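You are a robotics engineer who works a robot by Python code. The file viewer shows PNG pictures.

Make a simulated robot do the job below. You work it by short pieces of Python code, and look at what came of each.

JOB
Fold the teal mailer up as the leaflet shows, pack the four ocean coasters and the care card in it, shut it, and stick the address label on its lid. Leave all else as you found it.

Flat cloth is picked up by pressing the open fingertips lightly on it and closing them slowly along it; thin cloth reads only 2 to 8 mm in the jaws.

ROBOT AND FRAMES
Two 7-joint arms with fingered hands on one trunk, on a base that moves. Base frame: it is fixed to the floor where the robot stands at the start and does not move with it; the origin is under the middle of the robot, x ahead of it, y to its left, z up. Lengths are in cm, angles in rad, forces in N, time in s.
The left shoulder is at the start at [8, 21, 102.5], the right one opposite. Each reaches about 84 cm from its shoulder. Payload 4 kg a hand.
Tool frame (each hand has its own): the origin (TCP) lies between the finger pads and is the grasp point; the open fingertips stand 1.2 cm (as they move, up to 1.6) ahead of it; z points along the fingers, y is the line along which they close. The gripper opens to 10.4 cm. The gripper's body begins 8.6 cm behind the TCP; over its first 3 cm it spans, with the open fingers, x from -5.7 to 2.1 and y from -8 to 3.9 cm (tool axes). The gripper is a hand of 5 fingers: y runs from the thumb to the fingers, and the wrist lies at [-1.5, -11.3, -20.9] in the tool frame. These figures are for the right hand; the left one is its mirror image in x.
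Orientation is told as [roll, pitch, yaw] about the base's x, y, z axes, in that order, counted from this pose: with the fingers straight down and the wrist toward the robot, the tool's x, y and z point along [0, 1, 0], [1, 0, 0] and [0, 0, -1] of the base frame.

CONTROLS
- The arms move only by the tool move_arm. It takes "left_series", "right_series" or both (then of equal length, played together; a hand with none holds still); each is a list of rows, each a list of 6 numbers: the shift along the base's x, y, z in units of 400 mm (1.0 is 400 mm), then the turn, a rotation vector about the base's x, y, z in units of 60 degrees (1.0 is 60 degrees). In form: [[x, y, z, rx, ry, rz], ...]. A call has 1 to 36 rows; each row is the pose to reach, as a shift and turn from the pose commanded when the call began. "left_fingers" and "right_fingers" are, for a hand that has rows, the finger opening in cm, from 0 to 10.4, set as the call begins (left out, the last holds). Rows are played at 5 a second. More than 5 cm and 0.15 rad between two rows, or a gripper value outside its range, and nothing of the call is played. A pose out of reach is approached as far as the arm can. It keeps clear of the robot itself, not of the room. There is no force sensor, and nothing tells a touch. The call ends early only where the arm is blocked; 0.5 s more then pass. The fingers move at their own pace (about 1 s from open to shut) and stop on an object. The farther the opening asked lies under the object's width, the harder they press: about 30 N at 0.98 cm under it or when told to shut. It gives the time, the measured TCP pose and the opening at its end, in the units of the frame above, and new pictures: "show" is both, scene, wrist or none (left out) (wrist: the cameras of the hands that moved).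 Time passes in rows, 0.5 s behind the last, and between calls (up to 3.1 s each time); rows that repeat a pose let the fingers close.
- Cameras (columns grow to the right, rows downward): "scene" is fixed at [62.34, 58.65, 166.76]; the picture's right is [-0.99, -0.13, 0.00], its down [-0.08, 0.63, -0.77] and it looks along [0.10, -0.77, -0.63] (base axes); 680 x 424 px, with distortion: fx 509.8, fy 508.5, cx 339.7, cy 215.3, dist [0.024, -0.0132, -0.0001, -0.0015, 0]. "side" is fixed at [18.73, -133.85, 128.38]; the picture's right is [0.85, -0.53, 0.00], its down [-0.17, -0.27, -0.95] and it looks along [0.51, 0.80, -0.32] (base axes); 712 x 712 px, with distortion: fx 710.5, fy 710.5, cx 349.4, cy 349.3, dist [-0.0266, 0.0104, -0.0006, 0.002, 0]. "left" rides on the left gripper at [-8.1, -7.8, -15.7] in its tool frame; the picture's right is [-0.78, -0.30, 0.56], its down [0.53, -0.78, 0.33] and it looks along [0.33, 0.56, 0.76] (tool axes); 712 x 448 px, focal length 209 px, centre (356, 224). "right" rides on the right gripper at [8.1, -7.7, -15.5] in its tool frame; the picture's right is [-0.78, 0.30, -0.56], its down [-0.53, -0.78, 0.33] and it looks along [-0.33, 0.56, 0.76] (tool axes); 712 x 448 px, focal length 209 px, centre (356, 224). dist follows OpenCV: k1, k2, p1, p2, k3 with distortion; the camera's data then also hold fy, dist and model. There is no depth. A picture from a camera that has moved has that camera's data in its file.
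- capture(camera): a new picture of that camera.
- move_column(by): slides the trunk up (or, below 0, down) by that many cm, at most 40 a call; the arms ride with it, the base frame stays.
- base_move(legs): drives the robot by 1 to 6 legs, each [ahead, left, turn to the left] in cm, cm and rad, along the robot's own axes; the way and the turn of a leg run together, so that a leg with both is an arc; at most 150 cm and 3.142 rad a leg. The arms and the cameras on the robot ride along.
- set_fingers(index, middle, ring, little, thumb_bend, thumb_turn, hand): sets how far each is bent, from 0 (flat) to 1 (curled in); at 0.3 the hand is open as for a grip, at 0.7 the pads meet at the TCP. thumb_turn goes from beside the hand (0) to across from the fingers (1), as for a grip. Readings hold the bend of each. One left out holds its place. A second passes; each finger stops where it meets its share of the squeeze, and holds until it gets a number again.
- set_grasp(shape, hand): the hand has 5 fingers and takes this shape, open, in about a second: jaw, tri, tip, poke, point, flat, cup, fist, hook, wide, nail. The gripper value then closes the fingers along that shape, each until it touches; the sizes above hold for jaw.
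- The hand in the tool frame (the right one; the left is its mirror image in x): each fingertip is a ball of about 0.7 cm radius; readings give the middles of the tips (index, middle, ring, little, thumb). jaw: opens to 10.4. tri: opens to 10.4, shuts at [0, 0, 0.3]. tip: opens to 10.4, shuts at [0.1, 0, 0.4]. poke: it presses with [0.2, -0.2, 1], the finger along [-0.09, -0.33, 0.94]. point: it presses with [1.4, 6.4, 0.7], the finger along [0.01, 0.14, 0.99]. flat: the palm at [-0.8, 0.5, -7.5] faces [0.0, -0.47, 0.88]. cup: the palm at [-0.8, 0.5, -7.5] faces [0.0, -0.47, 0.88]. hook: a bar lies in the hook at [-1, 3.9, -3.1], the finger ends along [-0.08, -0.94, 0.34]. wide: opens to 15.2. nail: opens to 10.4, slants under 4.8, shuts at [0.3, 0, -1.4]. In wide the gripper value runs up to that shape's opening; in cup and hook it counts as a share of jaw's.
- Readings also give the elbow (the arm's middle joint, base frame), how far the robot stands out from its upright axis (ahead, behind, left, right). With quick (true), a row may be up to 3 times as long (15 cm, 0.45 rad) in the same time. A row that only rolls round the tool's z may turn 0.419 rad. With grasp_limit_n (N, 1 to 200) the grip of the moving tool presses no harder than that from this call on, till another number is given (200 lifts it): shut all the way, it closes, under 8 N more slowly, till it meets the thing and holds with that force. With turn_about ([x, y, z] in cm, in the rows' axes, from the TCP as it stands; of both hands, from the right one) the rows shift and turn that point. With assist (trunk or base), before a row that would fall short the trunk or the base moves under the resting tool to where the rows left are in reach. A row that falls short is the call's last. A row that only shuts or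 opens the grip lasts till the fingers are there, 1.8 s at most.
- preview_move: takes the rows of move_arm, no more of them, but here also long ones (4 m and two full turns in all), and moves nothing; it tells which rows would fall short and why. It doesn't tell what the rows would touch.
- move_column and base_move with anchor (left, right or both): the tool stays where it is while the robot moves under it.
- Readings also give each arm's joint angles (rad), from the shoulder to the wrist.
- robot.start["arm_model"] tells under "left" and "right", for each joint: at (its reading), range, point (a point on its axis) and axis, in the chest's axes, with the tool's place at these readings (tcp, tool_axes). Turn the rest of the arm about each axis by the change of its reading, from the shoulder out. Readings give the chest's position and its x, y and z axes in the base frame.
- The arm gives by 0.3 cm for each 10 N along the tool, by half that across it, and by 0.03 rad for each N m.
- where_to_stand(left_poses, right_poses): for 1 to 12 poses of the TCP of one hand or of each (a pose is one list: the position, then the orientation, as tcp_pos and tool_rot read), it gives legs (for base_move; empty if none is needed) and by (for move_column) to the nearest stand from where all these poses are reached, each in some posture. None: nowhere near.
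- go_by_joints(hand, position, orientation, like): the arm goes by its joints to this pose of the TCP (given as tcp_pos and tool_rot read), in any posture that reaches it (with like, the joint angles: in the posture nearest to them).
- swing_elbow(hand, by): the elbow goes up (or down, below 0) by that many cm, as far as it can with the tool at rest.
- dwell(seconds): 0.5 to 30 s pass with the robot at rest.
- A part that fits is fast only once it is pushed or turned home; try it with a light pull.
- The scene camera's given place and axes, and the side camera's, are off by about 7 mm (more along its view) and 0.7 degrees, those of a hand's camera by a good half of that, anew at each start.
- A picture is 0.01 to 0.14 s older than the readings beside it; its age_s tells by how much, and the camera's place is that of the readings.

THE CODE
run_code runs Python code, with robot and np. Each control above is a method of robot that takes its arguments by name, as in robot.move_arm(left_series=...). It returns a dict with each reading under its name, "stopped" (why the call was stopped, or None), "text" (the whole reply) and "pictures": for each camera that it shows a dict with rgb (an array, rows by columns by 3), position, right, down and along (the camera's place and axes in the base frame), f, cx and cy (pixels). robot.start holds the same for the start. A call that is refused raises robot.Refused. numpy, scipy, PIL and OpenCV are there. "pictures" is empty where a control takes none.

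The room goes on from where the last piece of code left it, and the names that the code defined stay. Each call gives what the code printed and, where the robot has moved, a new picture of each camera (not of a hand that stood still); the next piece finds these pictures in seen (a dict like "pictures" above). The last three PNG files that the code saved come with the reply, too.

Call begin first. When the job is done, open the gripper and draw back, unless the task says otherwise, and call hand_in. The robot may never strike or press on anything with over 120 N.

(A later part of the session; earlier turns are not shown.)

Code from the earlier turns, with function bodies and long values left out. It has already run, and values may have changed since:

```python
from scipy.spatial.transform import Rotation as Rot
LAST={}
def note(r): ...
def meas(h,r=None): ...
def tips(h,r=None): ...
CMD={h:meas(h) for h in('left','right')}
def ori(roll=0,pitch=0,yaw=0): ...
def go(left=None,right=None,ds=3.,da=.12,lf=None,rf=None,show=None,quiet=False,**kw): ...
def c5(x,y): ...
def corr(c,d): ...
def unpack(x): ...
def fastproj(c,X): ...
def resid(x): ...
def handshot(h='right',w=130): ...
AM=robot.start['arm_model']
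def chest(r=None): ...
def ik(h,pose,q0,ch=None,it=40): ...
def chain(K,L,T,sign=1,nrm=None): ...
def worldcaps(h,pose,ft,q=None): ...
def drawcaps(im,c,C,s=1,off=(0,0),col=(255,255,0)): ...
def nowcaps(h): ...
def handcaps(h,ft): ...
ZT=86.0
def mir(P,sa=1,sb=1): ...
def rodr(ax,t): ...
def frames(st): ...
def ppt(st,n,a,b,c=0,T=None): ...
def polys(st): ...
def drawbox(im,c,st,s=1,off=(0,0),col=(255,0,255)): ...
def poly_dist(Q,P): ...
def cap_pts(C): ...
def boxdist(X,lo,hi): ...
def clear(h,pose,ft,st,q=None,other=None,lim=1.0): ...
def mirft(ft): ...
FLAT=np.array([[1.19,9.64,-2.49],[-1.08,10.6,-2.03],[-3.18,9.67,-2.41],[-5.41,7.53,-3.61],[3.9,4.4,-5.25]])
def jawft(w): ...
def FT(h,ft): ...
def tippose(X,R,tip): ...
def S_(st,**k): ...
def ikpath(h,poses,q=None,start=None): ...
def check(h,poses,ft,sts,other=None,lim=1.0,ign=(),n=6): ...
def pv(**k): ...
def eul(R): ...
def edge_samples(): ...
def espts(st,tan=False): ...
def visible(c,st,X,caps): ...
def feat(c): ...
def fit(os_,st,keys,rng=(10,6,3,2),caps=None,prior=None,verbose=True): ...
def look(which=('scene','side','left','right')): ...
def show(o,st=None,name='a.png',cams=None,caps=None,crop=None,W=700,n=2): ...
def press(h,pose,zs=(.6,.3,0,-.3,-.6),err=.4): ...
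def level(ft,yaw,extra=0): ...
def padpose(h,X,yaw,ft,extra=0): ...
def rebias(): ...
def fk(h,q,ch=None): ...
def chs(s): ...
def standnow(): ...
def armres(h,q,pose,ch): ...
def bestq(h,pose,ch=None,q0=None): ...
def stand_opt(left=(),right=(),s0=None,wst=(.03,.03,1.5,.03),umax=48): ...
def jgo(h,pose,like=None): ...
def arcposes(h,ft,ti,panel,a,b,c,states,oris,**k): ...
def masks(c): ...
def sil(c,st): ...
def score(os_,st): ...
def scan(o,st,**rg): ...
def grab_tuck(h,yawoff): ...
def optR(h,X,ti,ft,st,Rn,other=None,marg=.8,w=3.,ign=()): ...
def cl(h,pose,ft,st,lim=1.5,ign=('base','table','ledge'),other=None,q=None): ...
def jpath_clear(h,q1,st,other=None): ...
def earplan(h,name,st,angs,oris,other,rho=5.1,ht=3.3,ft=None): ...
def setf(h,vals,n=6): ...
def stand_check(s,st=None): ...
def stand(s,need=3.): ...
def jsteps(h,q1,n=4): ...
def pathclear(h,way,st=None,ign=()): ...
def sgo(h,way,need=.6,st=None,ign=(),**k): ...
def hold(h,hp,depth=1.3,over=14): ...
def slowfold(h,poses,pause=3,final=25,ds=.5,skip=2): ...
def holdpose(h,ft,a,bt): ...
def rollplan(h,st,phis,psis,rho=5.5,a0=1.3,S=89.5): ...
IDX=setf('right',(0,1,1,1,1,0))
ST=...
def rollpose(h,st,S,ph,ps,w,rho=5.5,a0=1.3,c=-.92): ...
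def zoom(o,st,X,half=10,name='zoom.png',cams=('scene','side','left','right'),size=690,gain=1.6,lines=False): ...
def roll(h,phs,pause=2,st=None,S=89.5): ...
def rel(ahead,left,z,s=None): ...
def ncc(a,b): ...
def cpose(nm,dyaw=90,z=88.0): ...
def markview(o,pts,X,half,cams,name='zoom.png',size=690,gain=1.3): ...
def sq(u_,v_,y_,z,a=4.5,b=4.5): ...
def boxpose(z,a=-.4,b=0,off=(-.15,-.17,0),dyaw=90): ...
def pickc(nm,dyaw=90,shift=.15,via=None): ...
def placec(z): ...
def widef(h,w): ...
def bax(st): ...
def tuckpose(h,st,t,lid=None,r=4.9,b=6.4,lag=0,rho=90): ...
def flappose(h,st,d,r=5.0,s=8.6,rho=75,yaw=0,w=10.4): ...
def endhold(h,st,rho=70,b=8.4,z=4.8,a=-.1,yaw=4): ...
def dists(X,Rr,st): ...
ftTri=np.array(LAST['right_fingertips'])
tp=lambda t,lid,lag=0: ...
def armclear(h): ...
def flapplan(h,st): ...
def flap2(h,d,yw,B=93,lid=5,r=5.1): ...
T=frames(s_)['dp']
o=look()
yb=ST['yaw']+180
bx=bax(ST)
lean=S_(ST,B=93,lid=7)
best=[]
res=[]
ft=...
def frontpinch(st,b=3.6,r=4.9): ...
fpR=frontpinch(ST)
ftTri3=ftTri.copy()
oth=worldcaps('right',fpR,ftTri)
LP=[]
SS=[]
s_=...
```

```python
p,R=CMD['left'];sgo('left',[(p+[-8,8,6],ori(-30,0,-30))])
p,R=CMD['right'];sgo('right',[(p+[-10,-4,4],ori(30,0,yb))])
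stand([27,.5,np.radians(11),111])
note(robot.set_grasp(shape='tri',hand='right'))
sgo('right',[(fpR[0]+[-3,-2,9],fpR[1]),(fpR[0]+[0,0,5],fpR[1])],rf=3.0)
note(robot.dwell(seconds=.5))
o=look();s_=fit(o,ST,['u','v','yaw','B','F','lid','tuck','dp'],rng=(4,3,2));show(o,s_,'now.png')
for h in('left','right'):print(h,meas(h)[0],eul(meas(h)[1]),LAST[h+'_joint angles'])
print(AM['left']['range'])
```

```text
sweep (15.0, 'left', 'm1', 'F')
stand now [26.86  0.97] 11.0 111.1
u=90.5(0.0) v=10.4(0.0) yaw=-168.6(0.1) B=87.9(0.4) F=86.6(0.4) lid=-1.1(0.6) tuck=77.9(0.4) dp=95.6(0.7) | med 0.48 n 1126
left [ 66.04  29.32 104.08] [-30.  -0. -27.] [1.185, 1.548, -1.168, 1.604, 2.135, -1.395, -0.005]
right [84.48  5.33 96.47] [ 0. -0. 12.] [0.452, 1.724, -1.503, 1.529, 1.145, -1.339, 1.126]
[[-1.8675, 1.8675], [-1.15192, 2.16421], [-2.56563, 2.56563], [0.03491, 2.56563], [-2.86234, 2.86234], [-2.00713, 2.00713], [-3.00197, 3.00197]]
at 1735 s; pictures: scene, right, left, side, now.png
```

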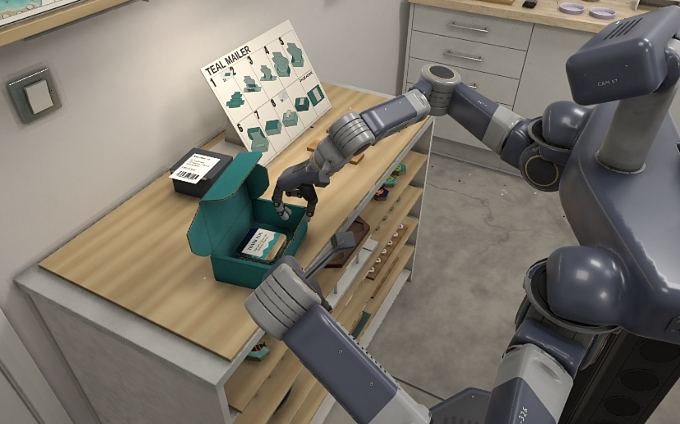

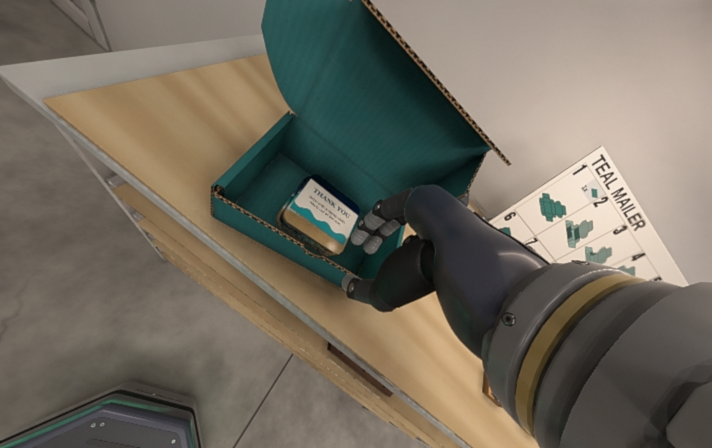

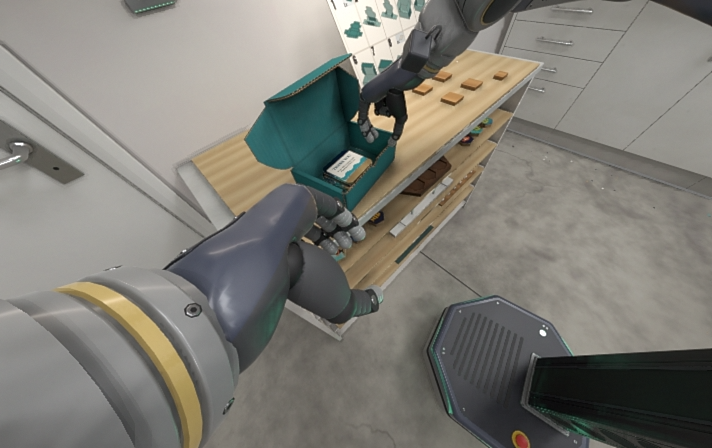

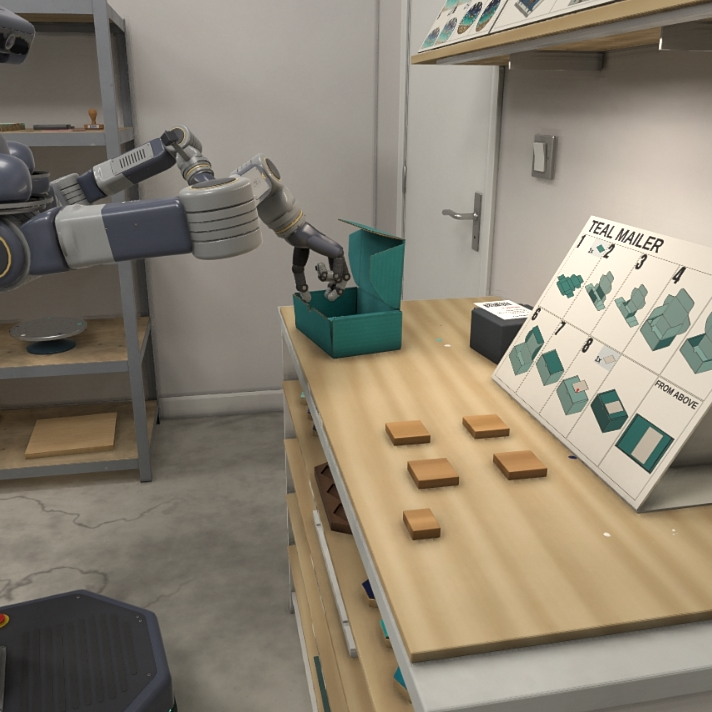

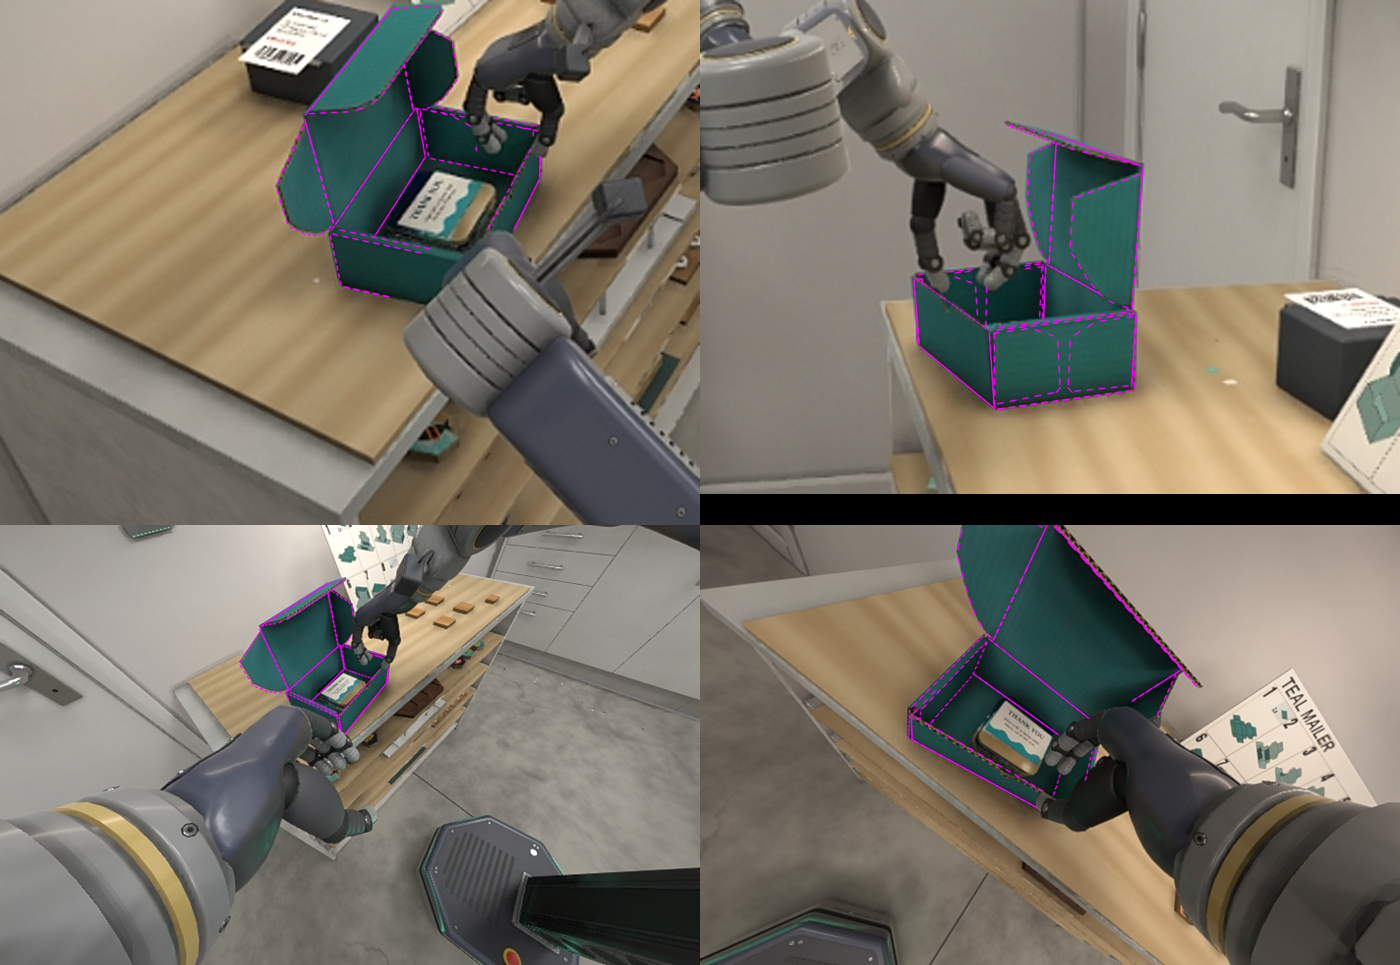

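```python
ST.update({k:s_[k] for k in('u','v','yaw','B','F','lid','tuck','dp')});yb=ST['yaw']+180;bx=bax(ST)
X=ppt(S_(ST,F=87.5),'F',6.65+5.0,3.6);fpR=tippose(X,ori(0,0,yb),[0,-.25,.35])
go(right=fpR,ds=.8,quiet=True)
go(right=[fpR]*6,rf=0,grasp_limit_n=30,quiet=True);note(robot.dwell(seconds=1))
print(LAST['right_fingertips'],meas('right')[0]-CMD['right'][0])
go(right=(fpR[0]+[0,0,-.6],fpR[1]),ds=.2,quiet=True);note(robot.dwell(seconds=1))
print(LAST['right_fingertips'],meas('right')[0]-CMD['right'][0])
LP0=flap2('left',-14,3,B=ST['B'],lid=ST['lid'],r=5.2)[0]
way=[(LP0[0]-bx*8+[-3,0,3],LP0[1]),(LP0[0]-bx*3,LP0[1]),LP0]
sgo('left',way,lf=10.4,need=.4)
o=look();s_=fit(o,ST,['u','v','yaw','B','F','lid','tuck'],rng=(4,3,2));show(o,s_,'now.png')
T=frames(s_)['dm'];print((((tips('left')-T[1])@T[0])-[-13.68,-9.15,0]).round(1),meas('right')[0]-CMD['right'][0])
```

```text
[[0.84, 0.23, 0.33], [-0.83, 0.29, 0.38], [-2.6, -0.52, -6.55], [-3.69, -0.59, -7.14], [0.04, -0.91, 0.21]] [-0.02  0.01 -0.04]
[[0.69, 0.31, 0.3], [-0.83, 0.29, 0.38], [-2.6, -0.52, -6.55], [-3.69, -0.59, -7.14], [0.04, -0.91, 0.21]] [-0.05 -0.07  0.51]
Traceback (most recent call last):
  File "code141", line 10, in <module>
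    sgo('left',way,lf=10.4,need=.4)
    ~~~^^^^^^^^^^^^^^^^^^^^^^^^^^^^
  File "code60", line 13, in sgo
    if c[0]<need: raise RuntimeError('path %s %s'%(h,c))
                  ^^^^^^^^^^^^^^^^^^^^^^^^^^^^^^^^^^^^^^
RuntimeError: path left (-0.8, 'm0', 'dm', '17/17')
at 1742 s; pictures: scene, right, side
```

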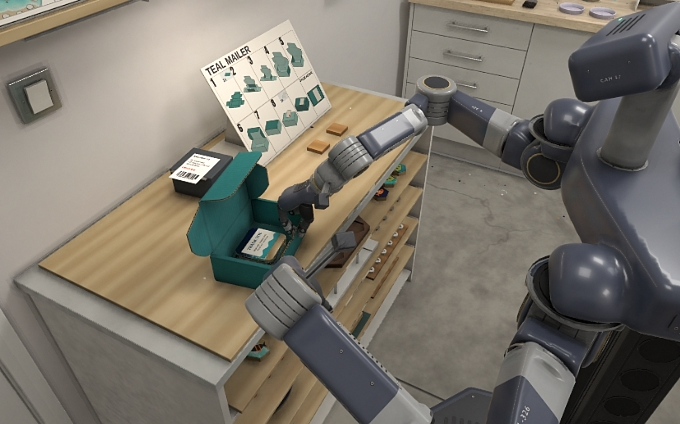

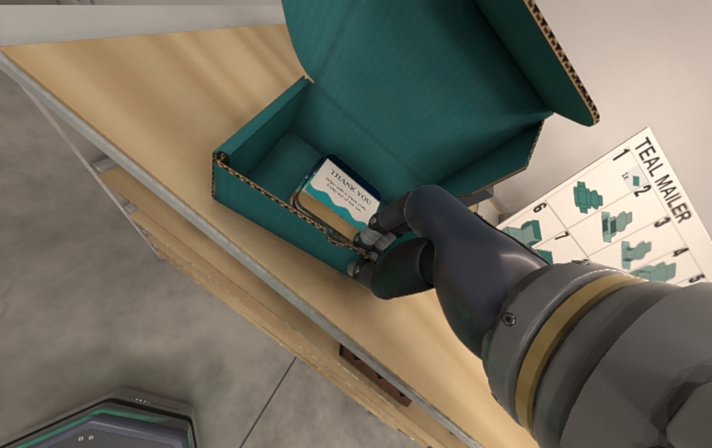

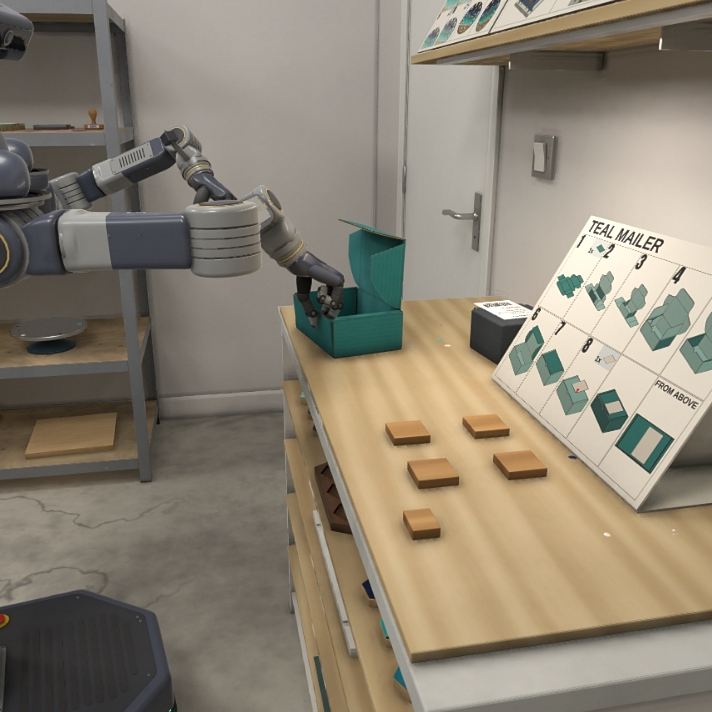

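```python
go(left=[CMD['left']]*5,lf=10.4,quiet=True)
sgo('left',way,need=.4)
o=look();s_=fit(o,ST,['u','v','yaw','B','F','lid','tuck'],rng=(4,3,2));show(o,s_,'now.png')
T=frames(s_)['dm'];print((((tips('left')-T[1])@T[0])-[-13.68,-9.15,0]).round(1),meas('right')[0]-CMD['right'][0])
```

```text
u=90.6(0.0) v=10.5(0.0) yaw=-168.3(0.1) B=89.6(0.4) F=86.1(0.3) lid=-3.9(0.6) tuck=76.9(0.3) | med 0.48 n 1039
[[-8.4 -4.7 -2. ]
 [-6.7 -5.  -2.4]
 [-5.4 -5.8 -2.6]
 [-4.4 -8.2 -2.2]
 [-7.2 -5.6  9.5]] [-0.01 -0.06  0.51]
at 1748 s; pictures: scene, left, side, now.png
```

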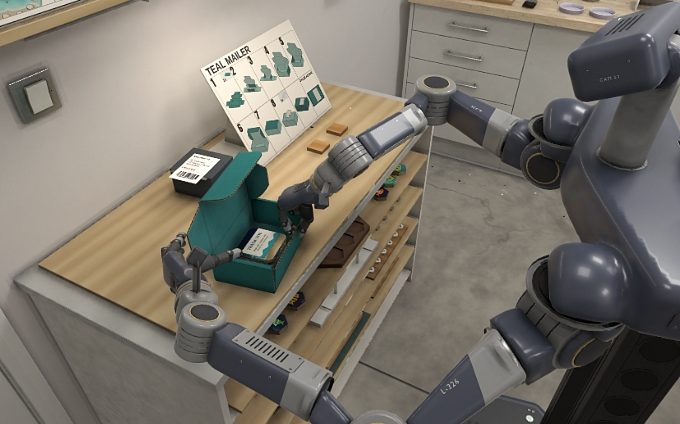

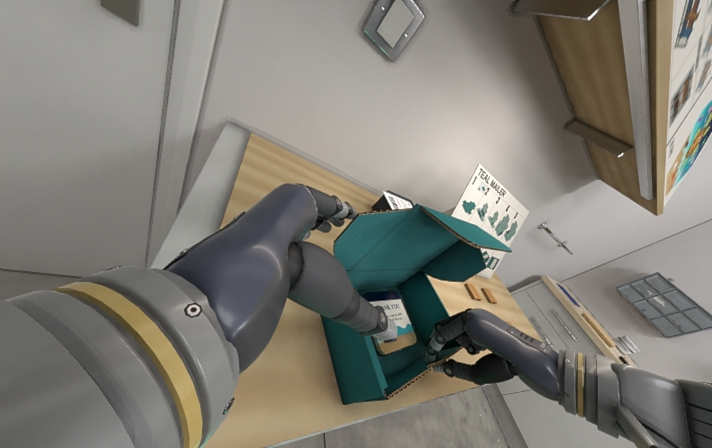

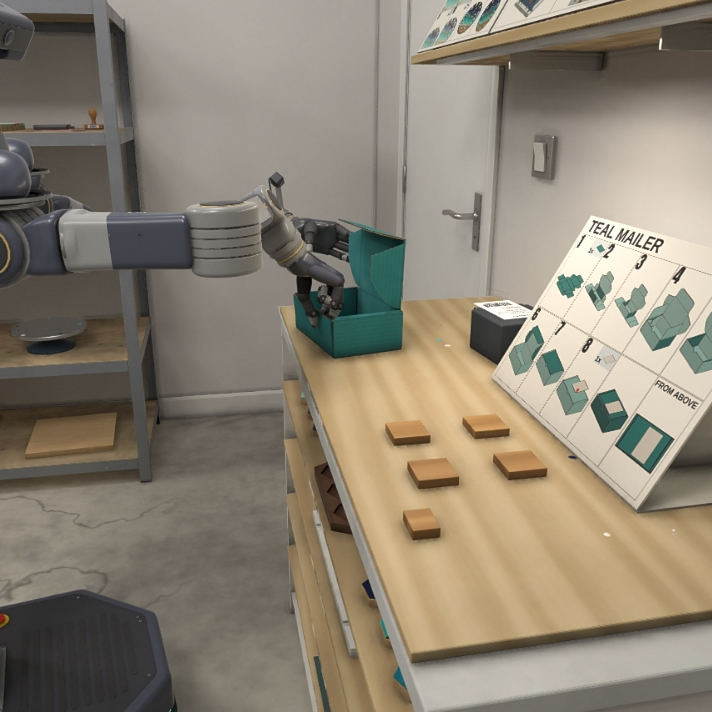

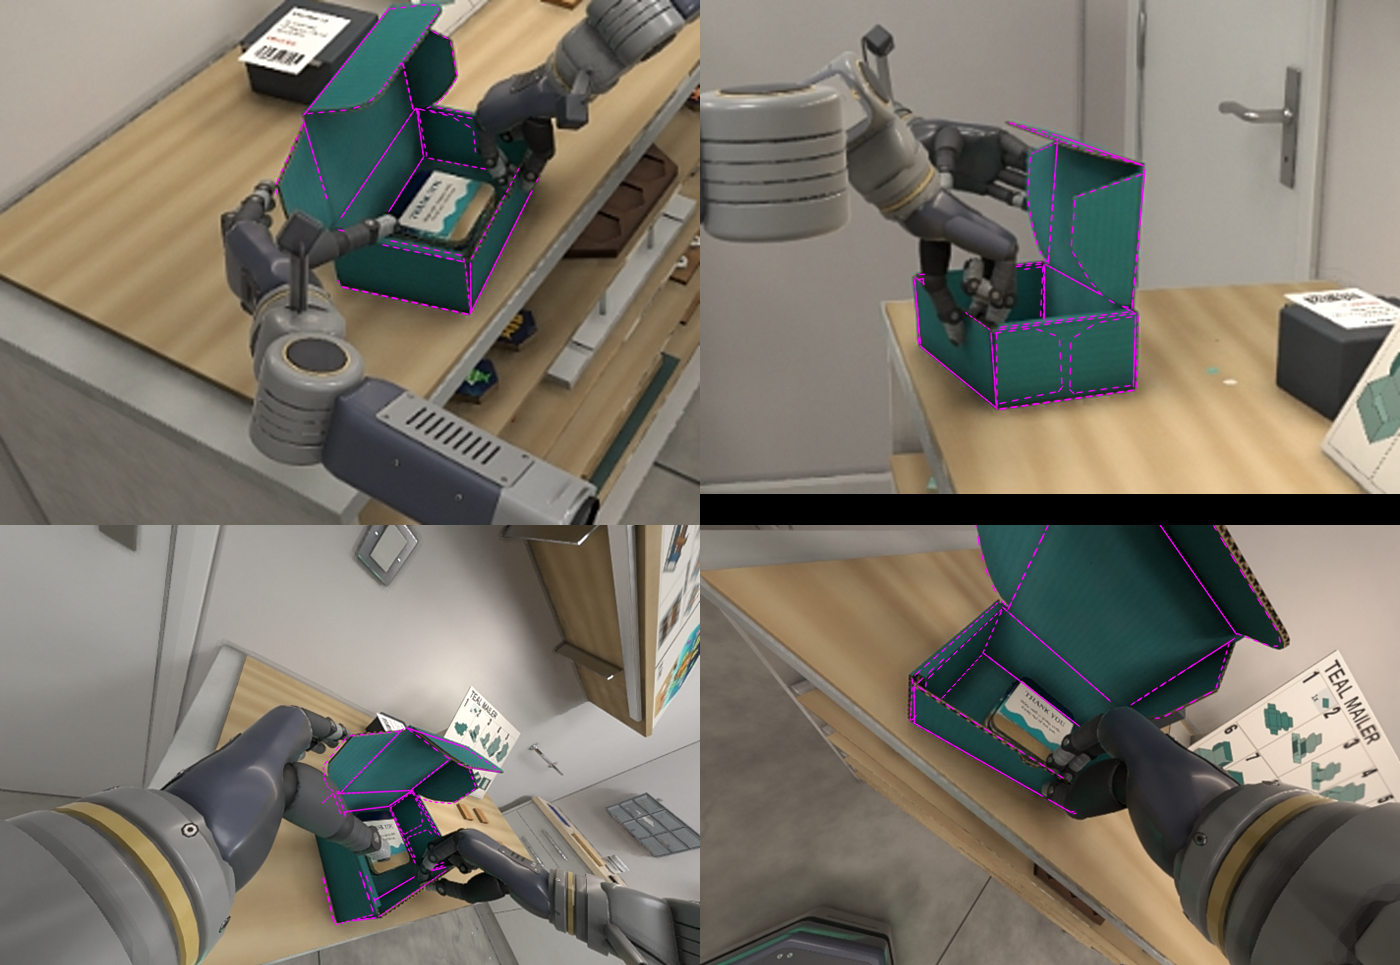

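```python
ST.update({k:s_[k] for k in('u','v','yaw')})
lp=[flap2('left',d,yw,lid=l,r=5.2)[0] for d,yw,l in((0,2,-2),(8,1,2),(18,0,4),(29,-2,5),(40,-5,5),(52,-9,5),(64,-13,4))]
pv(left=lp+[flap2('left',d,yw,lid=l,r=4.8)[0] for d,yw,l in((86,-19,0),(106,-23,-2),(127,-26,-4))])
slowfold('left',lp,pause=3,final=3,ds=.4,skip=1)
o=look();s_=fit(o,S_(ST,B=92,lid=4,dm=60),['u','v','yaw','B','lid','tuck','dm'],rng=(8,6,4,3,2))
T=frames(s_)['dm'];print((((tips('left')-T[1])@T[0])-[-13.68,-9.15,0]).round(1),meas('right')[0]-CMD['right'][0],meas('left')[0]-CMD['left'][0],armclear('left'))
zoom(o,s_,ppt(ST,'lid',-18,-9),half=14,lines=('lid','dm','Sm','Im'))
```

```text
every row is in reach
u=90.5(0.0) v=10.5(0.0) yaw=-168.1(0.1) B=90.4(0.3) lid=7.9(0.5) tuck=77.6(0.3) dm=55.6(0.7) | med 0.50 n 920
[[ -8.5  -5.6   0.7]
 [ -6.7  -5.6  -0.3]
 [ -5.4  -6.2  -0.7]
 [ -4.6  -8.3  -1.9]
 [ -9.7 -13.3   8.3]] [-0.03 -0.06  0.47] [ 0.18 -0.07 -0.27] []
at 1775 s; pictures: scene, left, side, zoom.png
```

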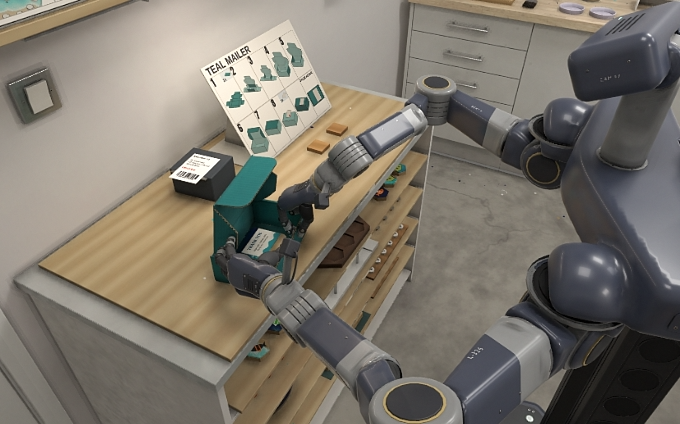

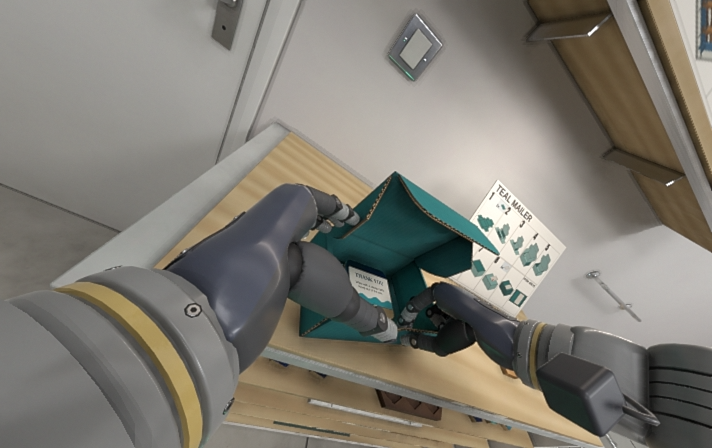

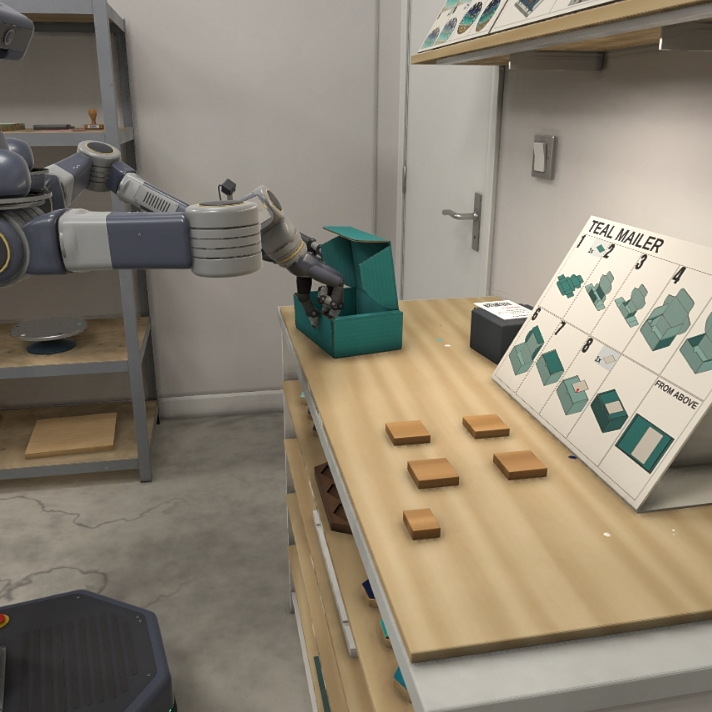

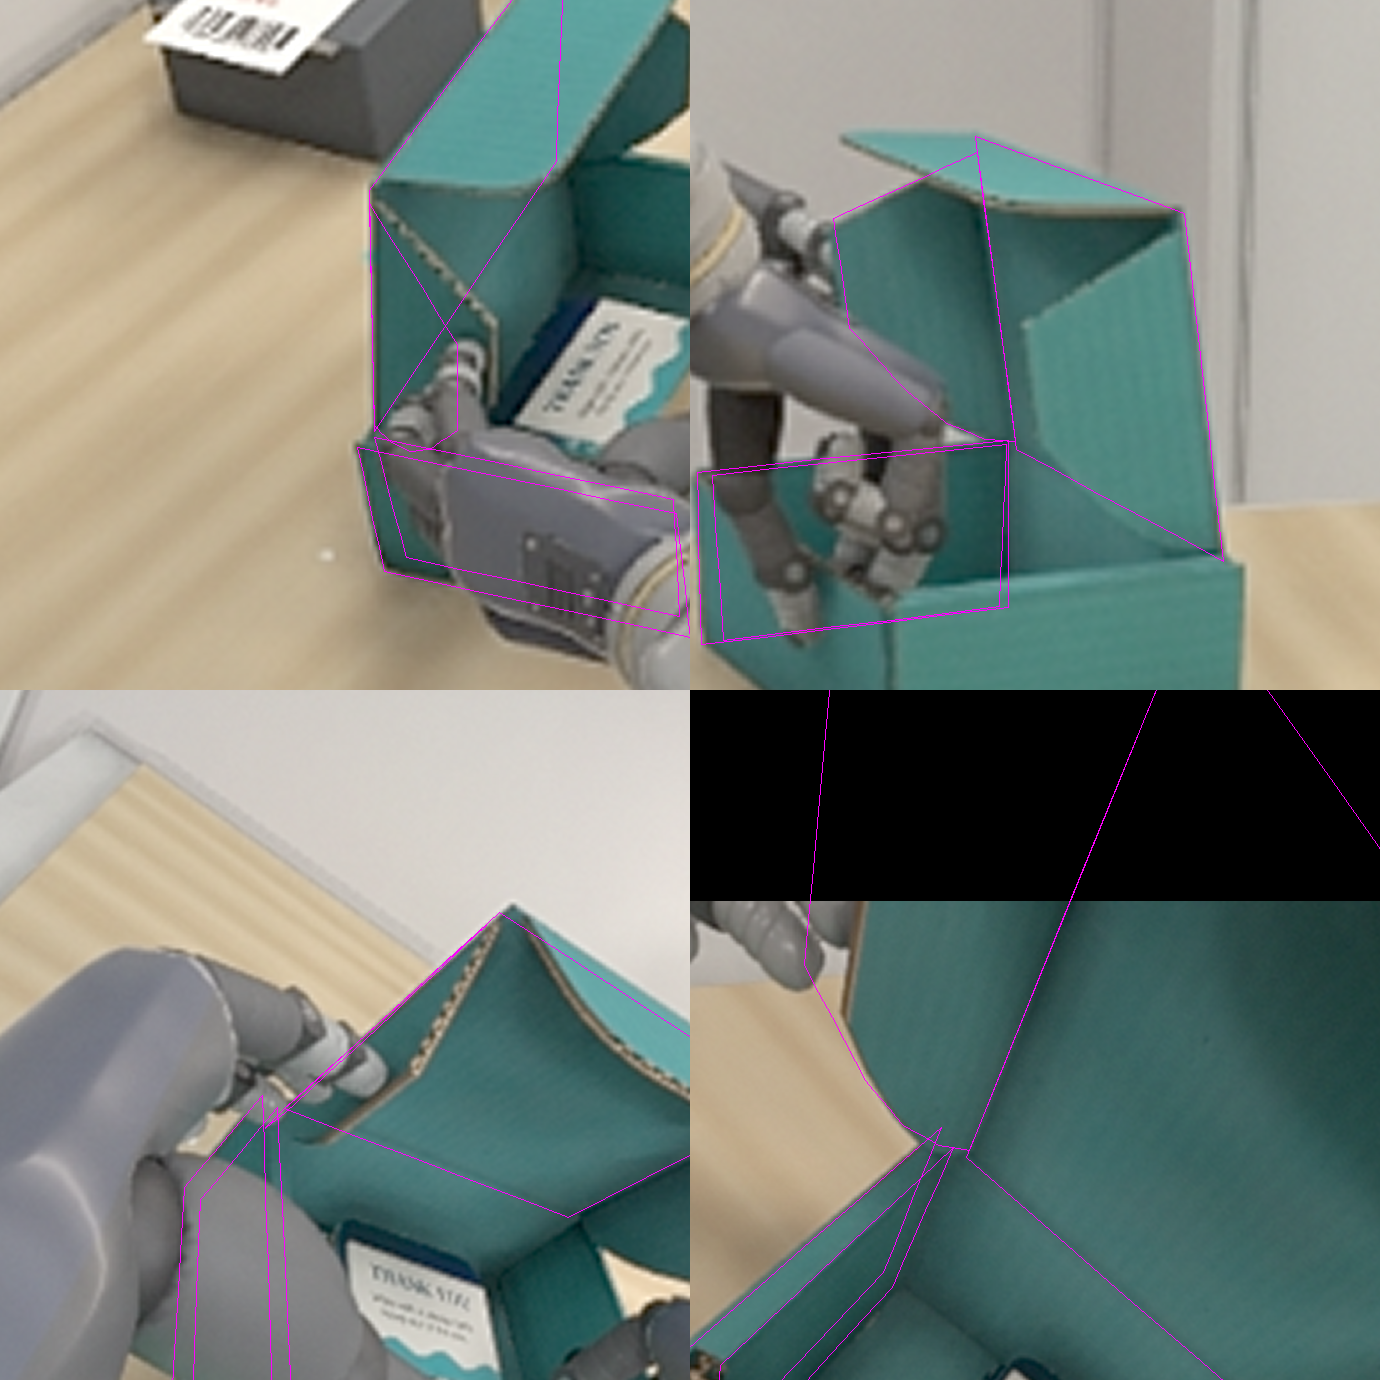

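```python
s_=fit(o,S_(s_,dm=70),['B','lid','tuck','dm'],rng=(4,3,2))
T=frames(s_)['dm'];print((((tips('left')-T[1])@T[0])-[-13.68,-9.15,0]).round(1))
slowfold('left',[flap2('left',d,yw,B=91,lid=l,r=4.8)[0] for d,yw,l in((76,-16,4),(87,-19,2),(97,-21,1),(107,-23,0),(116,-25,-1))],pause=3,final=3,ds=.4,skip=0)
o=look();s_=scan(o,S_(ST,B=90.5,lid=0,dm=116),lid=(-8,10),dm=(95,131));s_=fit(o,s_,['u','v','yaw','B','lid','tuck','dm'],rng=(4,3,2))
T=frames(s_)['dm'];print((((tips('left')-T[1])@T[0])-[-13.68,-9.15,0]).round(1),meas('right')[0]-CMD['right'][0],meas('left')[0]-CMD['left'][0],armclear('left'))
zoom(o,s_,ppt(ST,'lid',-18,-6),half=14,lines=('lid','dm'))
```

```text
B=90.4(0.3) lid=7.9(0.5) tuck=77.6(0.3) dm=71.1(0.4) | med 0.50 n 938
[[ -8.5  -5.6  -0.8]
 [ -6.7  -5.4  -1.7]
 [ -5.3  -5.8  -2.3]
 [ -4.5  -7.5  -4. ]
 [ -9.7 -15.    4.4]]
STOP None ["left hand out of reach, approached as far as the arm can: row 3 (row 3: the arm would meet the robot's body; short by 0.5 cm and 0.017 rad)"]
left aim [ 85.21  16.29 101.22] is [ 85.04  16.63 100.95]
Traceback (most recent call last):
  File "code144", line 3, in <module>
    slowfold('left',[flap2('left',d,yw,B=91,lid=l,r=4.8)[0] for d,yw,l in((76,-16,4),(87,-19,2),(97,-21,1),(107,-23,0),(116,-25,-1))],pause=3,final=3,ds=.4,skip=0)
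    ~~~~~~~~^^^^^^^^^^^^^^^^^^^^^^^^^^^^^^^^^^^^^^^^^^^^^^^^^^^^^^^^^^^^^^^^^^^^^^^^^^^^^^^^^^^^^^^^^^^^^^^^^^^^^^^^^^^^^^^^^^^^^^^^^^^^^^^^^^^^^^^^^^^^^^^^^^^^^^^
  File "code60", line 23, in slowfold
    go(**{h:p},ds=ds,da=.05,quiet=True)
    ~~^^^^^^^^^^^^^^^^^^^^^^^^^^^^^^^^^
  File "code6", line 55, in go
    raise RuntimeError('stopped')
RuntimeError: stopped
at 1789 s; pictures: scene, left, side
```

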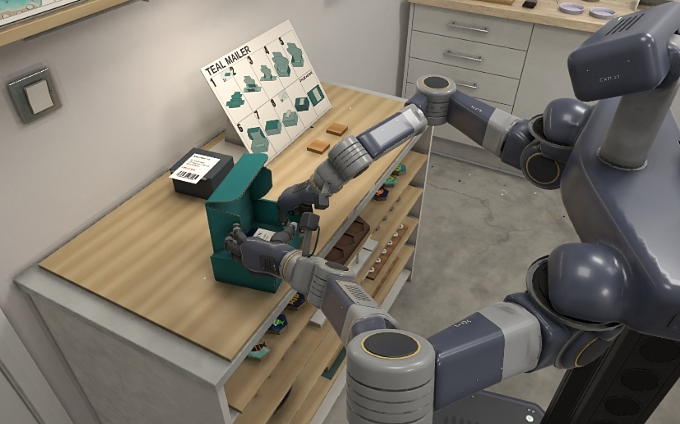

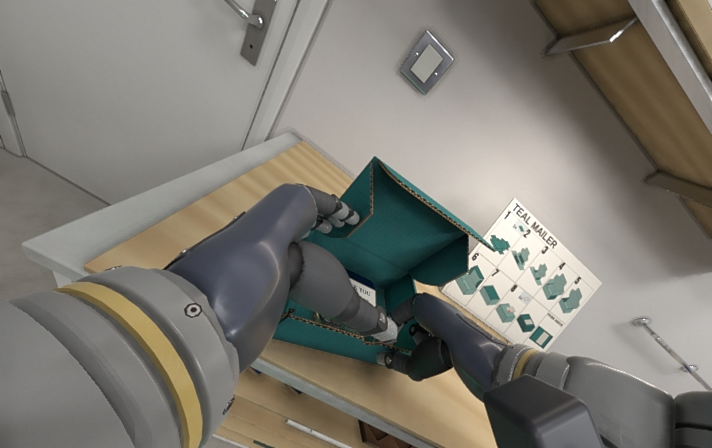

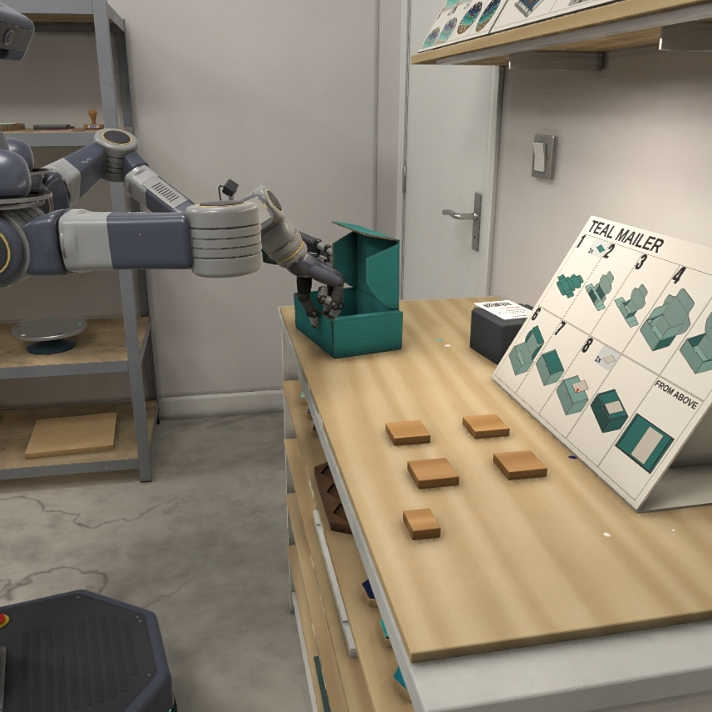

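```python
o=look();s_=scan(o,S_(ST,B=90.5,lid=0,dm=105),lid=(-8,10),dm=(85,121));s_=fit(o,s_,['u','v','yaw','B','lid','tuck','dm'],rng=(4,3,2))
T=frames(s_)['dm'];print((((tips('left')-T[1])@T[0])-[-13.68,-9.15,0]).round(1),meas('right')[0]-CMD['right'][0])
lp=[flap2('left',d,yw,B=91,lid=l,r=4.7)[0] for d,yw,l in((104,-15,0),(106,-8,0),(113,-6,-1),(120,-5,-2))]
print([cl('left',p,LAST['left_fingertips'],S_(s_,dm=d),2,other=nowcaps('right')) for p,d in zip(lp,(104,106,113,120))])
pv(left=lp)
slowfold('left',lp,pause=2,final=3,ds=.4,skip=1)
o=look();s_=scan(o,S_(s_,dm=120),dm=(100,136));s_=fit(o,s_,['u','v','yaw','B','lid','tuck','dm'],rng=(4,3,2))
T=frames(s_)['dm'];print((((tips('left')-T[1])@T[0])-[-13.68,-9.15,0]).round(1),meas('right')[0]-CMD['right'][0],meas('left')[0]-CMD['left'][0],armclear('left'))
zoom(o,s_,ppt(ST,'lid',-18,-6),half=14,lines=('lid','dm'))
```

```text
scan {'lid': -0.5, 'dm': 106.0}
u=90.5(0.0) v=10.4(0.0) yaw=-168.2(0.1) B=90.8(0.3) lid=-0.4(0.6) tuck=77.4(0.3) dm=106.4(0.3) | med 0.48 n 914
[[ -8.3  -5.6  -0.9]
 [ -6.6  -4.9  -1.6]
 [ -5.2  -4.8  -2.3]
 [ -4.2  -5.5  -4.6]
 [ -7.9 -16.6  -0.3]] [-0.07 -0.02  0.54]
['t0/dm:-0.1 t1/dm:0.6 m0/dm:1.2 t2/dm:1.2 m1/dm:1.8', 't0/dm:0.0 t1/dm:0.6 t2/dm:1.2 m0/dm:1.3 m1/dm:1.6', 't0/dm:0.1 t1/dm:0.5 t2/dm:1.1 m0/dm:1.3 m1/dm:1.4', 't0/dm:0.1 t1/dm:0.4 t2/dm:0.9 m1/dm:1.1 m0/dm:1.2']
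every row is in reach
scan {'dm': 125.5}
u=90.5(0.0) v=10.4(0.0) yaw=-168.4(0.1) B=89.7(0.4) lid=-2.1(0.6) tuck=76.8(0.3) dm=119.8(0.3) | med 0.49 n 924
[[ -8.5  -5.8  -1.2]
 [ -6.8  -4.8  -1.3]
 [ -5.4  -4.4  -1.9]
 [ -4.4  -3.7  -4.2]
 [ -7.6 -15.6  -6.1]] [-0.07 -0.02  0.53] [ 0.03 -0.17  0.04] []
at 1800 s; pictures: scene, left, side, zoom.png
```

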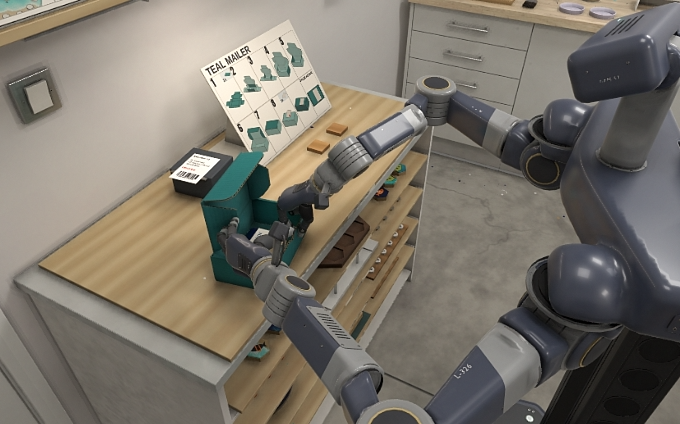

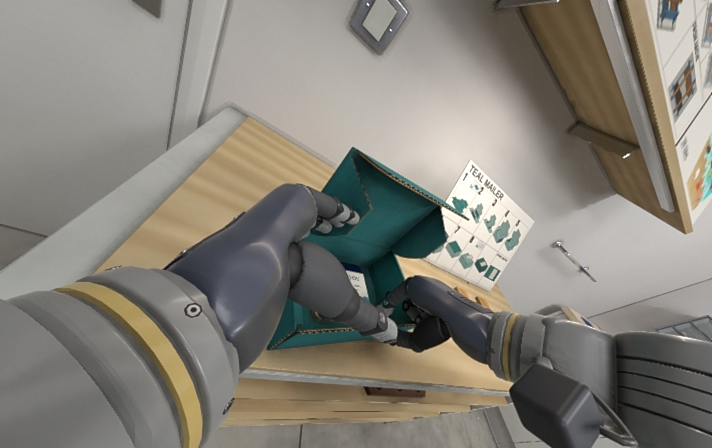

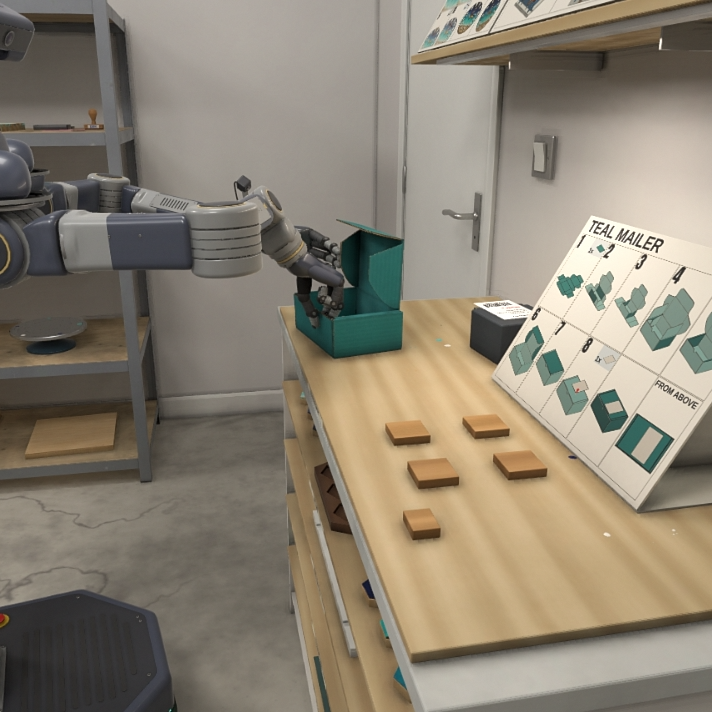

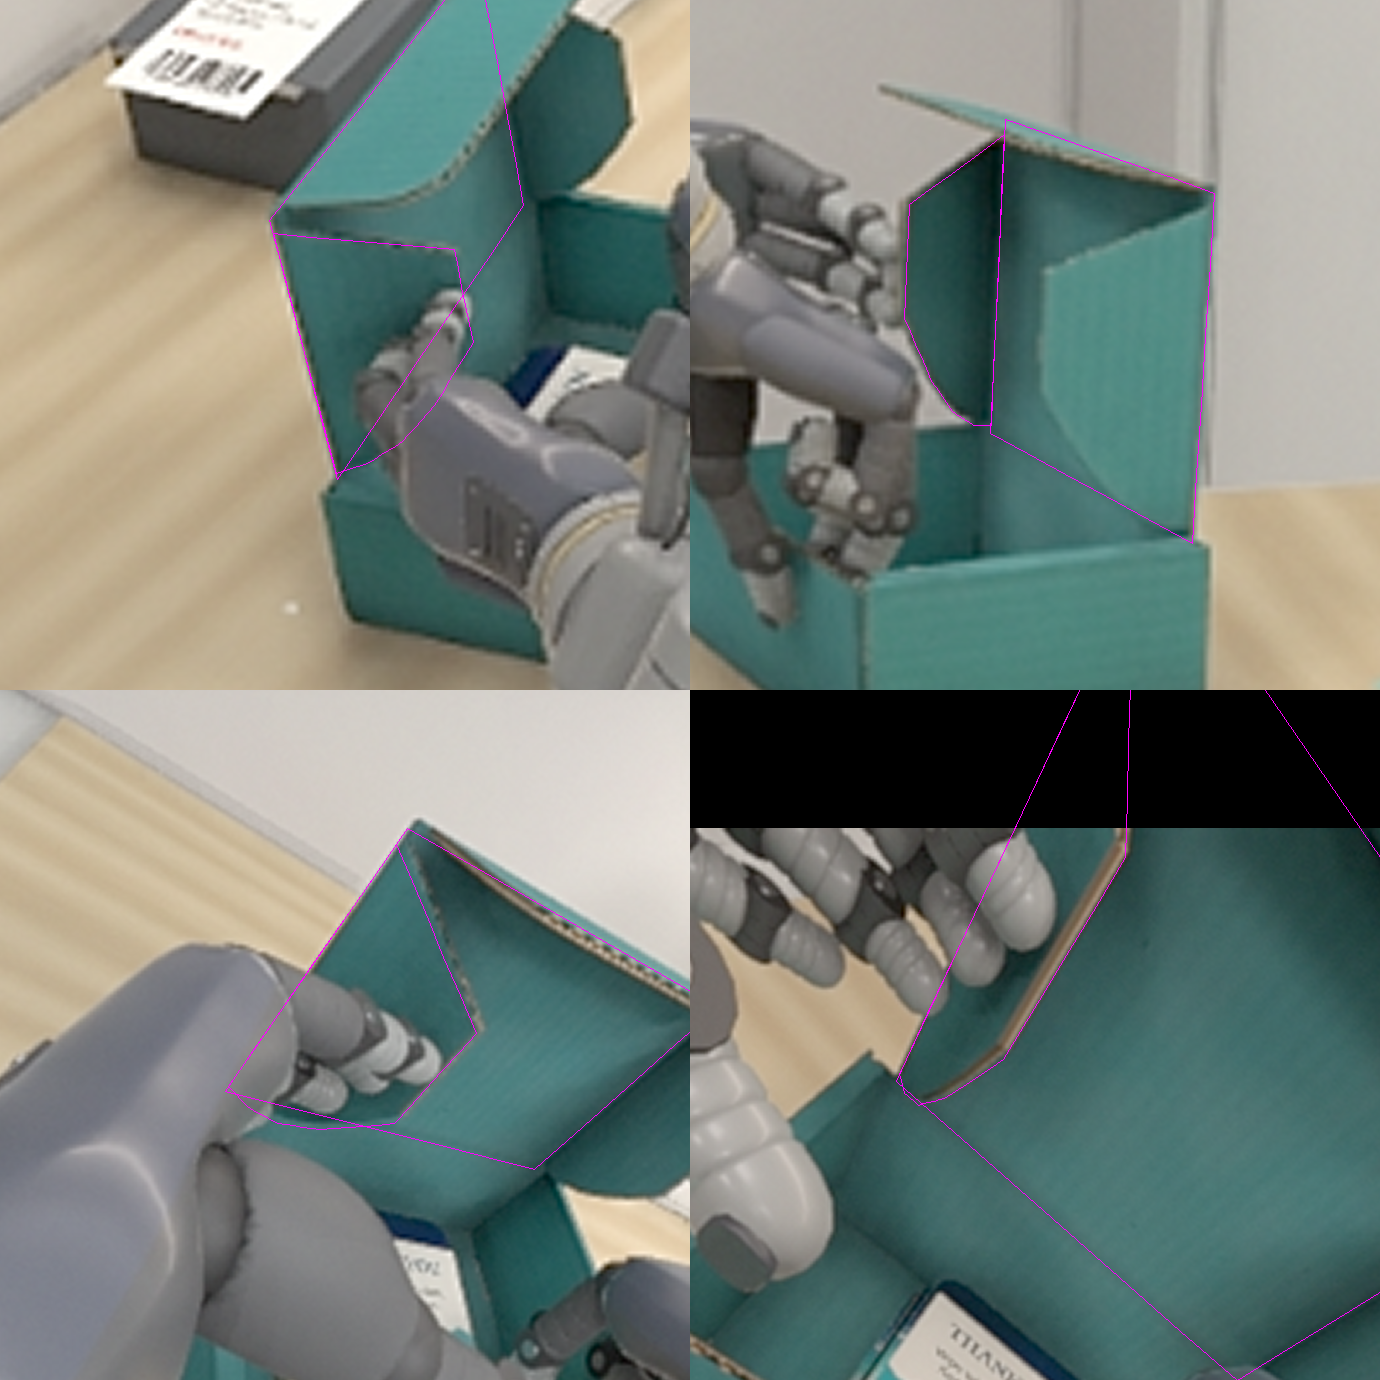

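```python
note(robot.dwell(seconds=28))
go(left=[flap2('left',d,yw,B=91,lid=l,r=4.7)[0] for d,yw,l in((105,-5,-2),(88,-5,-2),(72,-5,-2))],ds=.5,quiet=True)
p,R=CMD['left'];go(left=(p-bx*9+[-3,0,2],R),ds=1.5,quiet=True);note(robot.dwell(seconds=2))
o=look();s_=scan(o,S_(s_,dm=94),dm=(78,114));s_=fit(o,s_,['u','v','yaw','B','F','lid','tuck','dm','dp'],rng=(4,3,2));show(o,s_,'now.png')
```

```text
scan {'dm': 96.0}
u=90.6(0.0) v=10.4(0.0) yaw=-168.6(0.1) B=89.0(0.3) F=85.3(0.2) lid=-2.0(0.6) tuck=77.0(0.3) dm=93.7(0.3) dp=97.0(0.5) | med 0.47 n 1103
at 1834 s; pictures: scene, left, side, now.png
```

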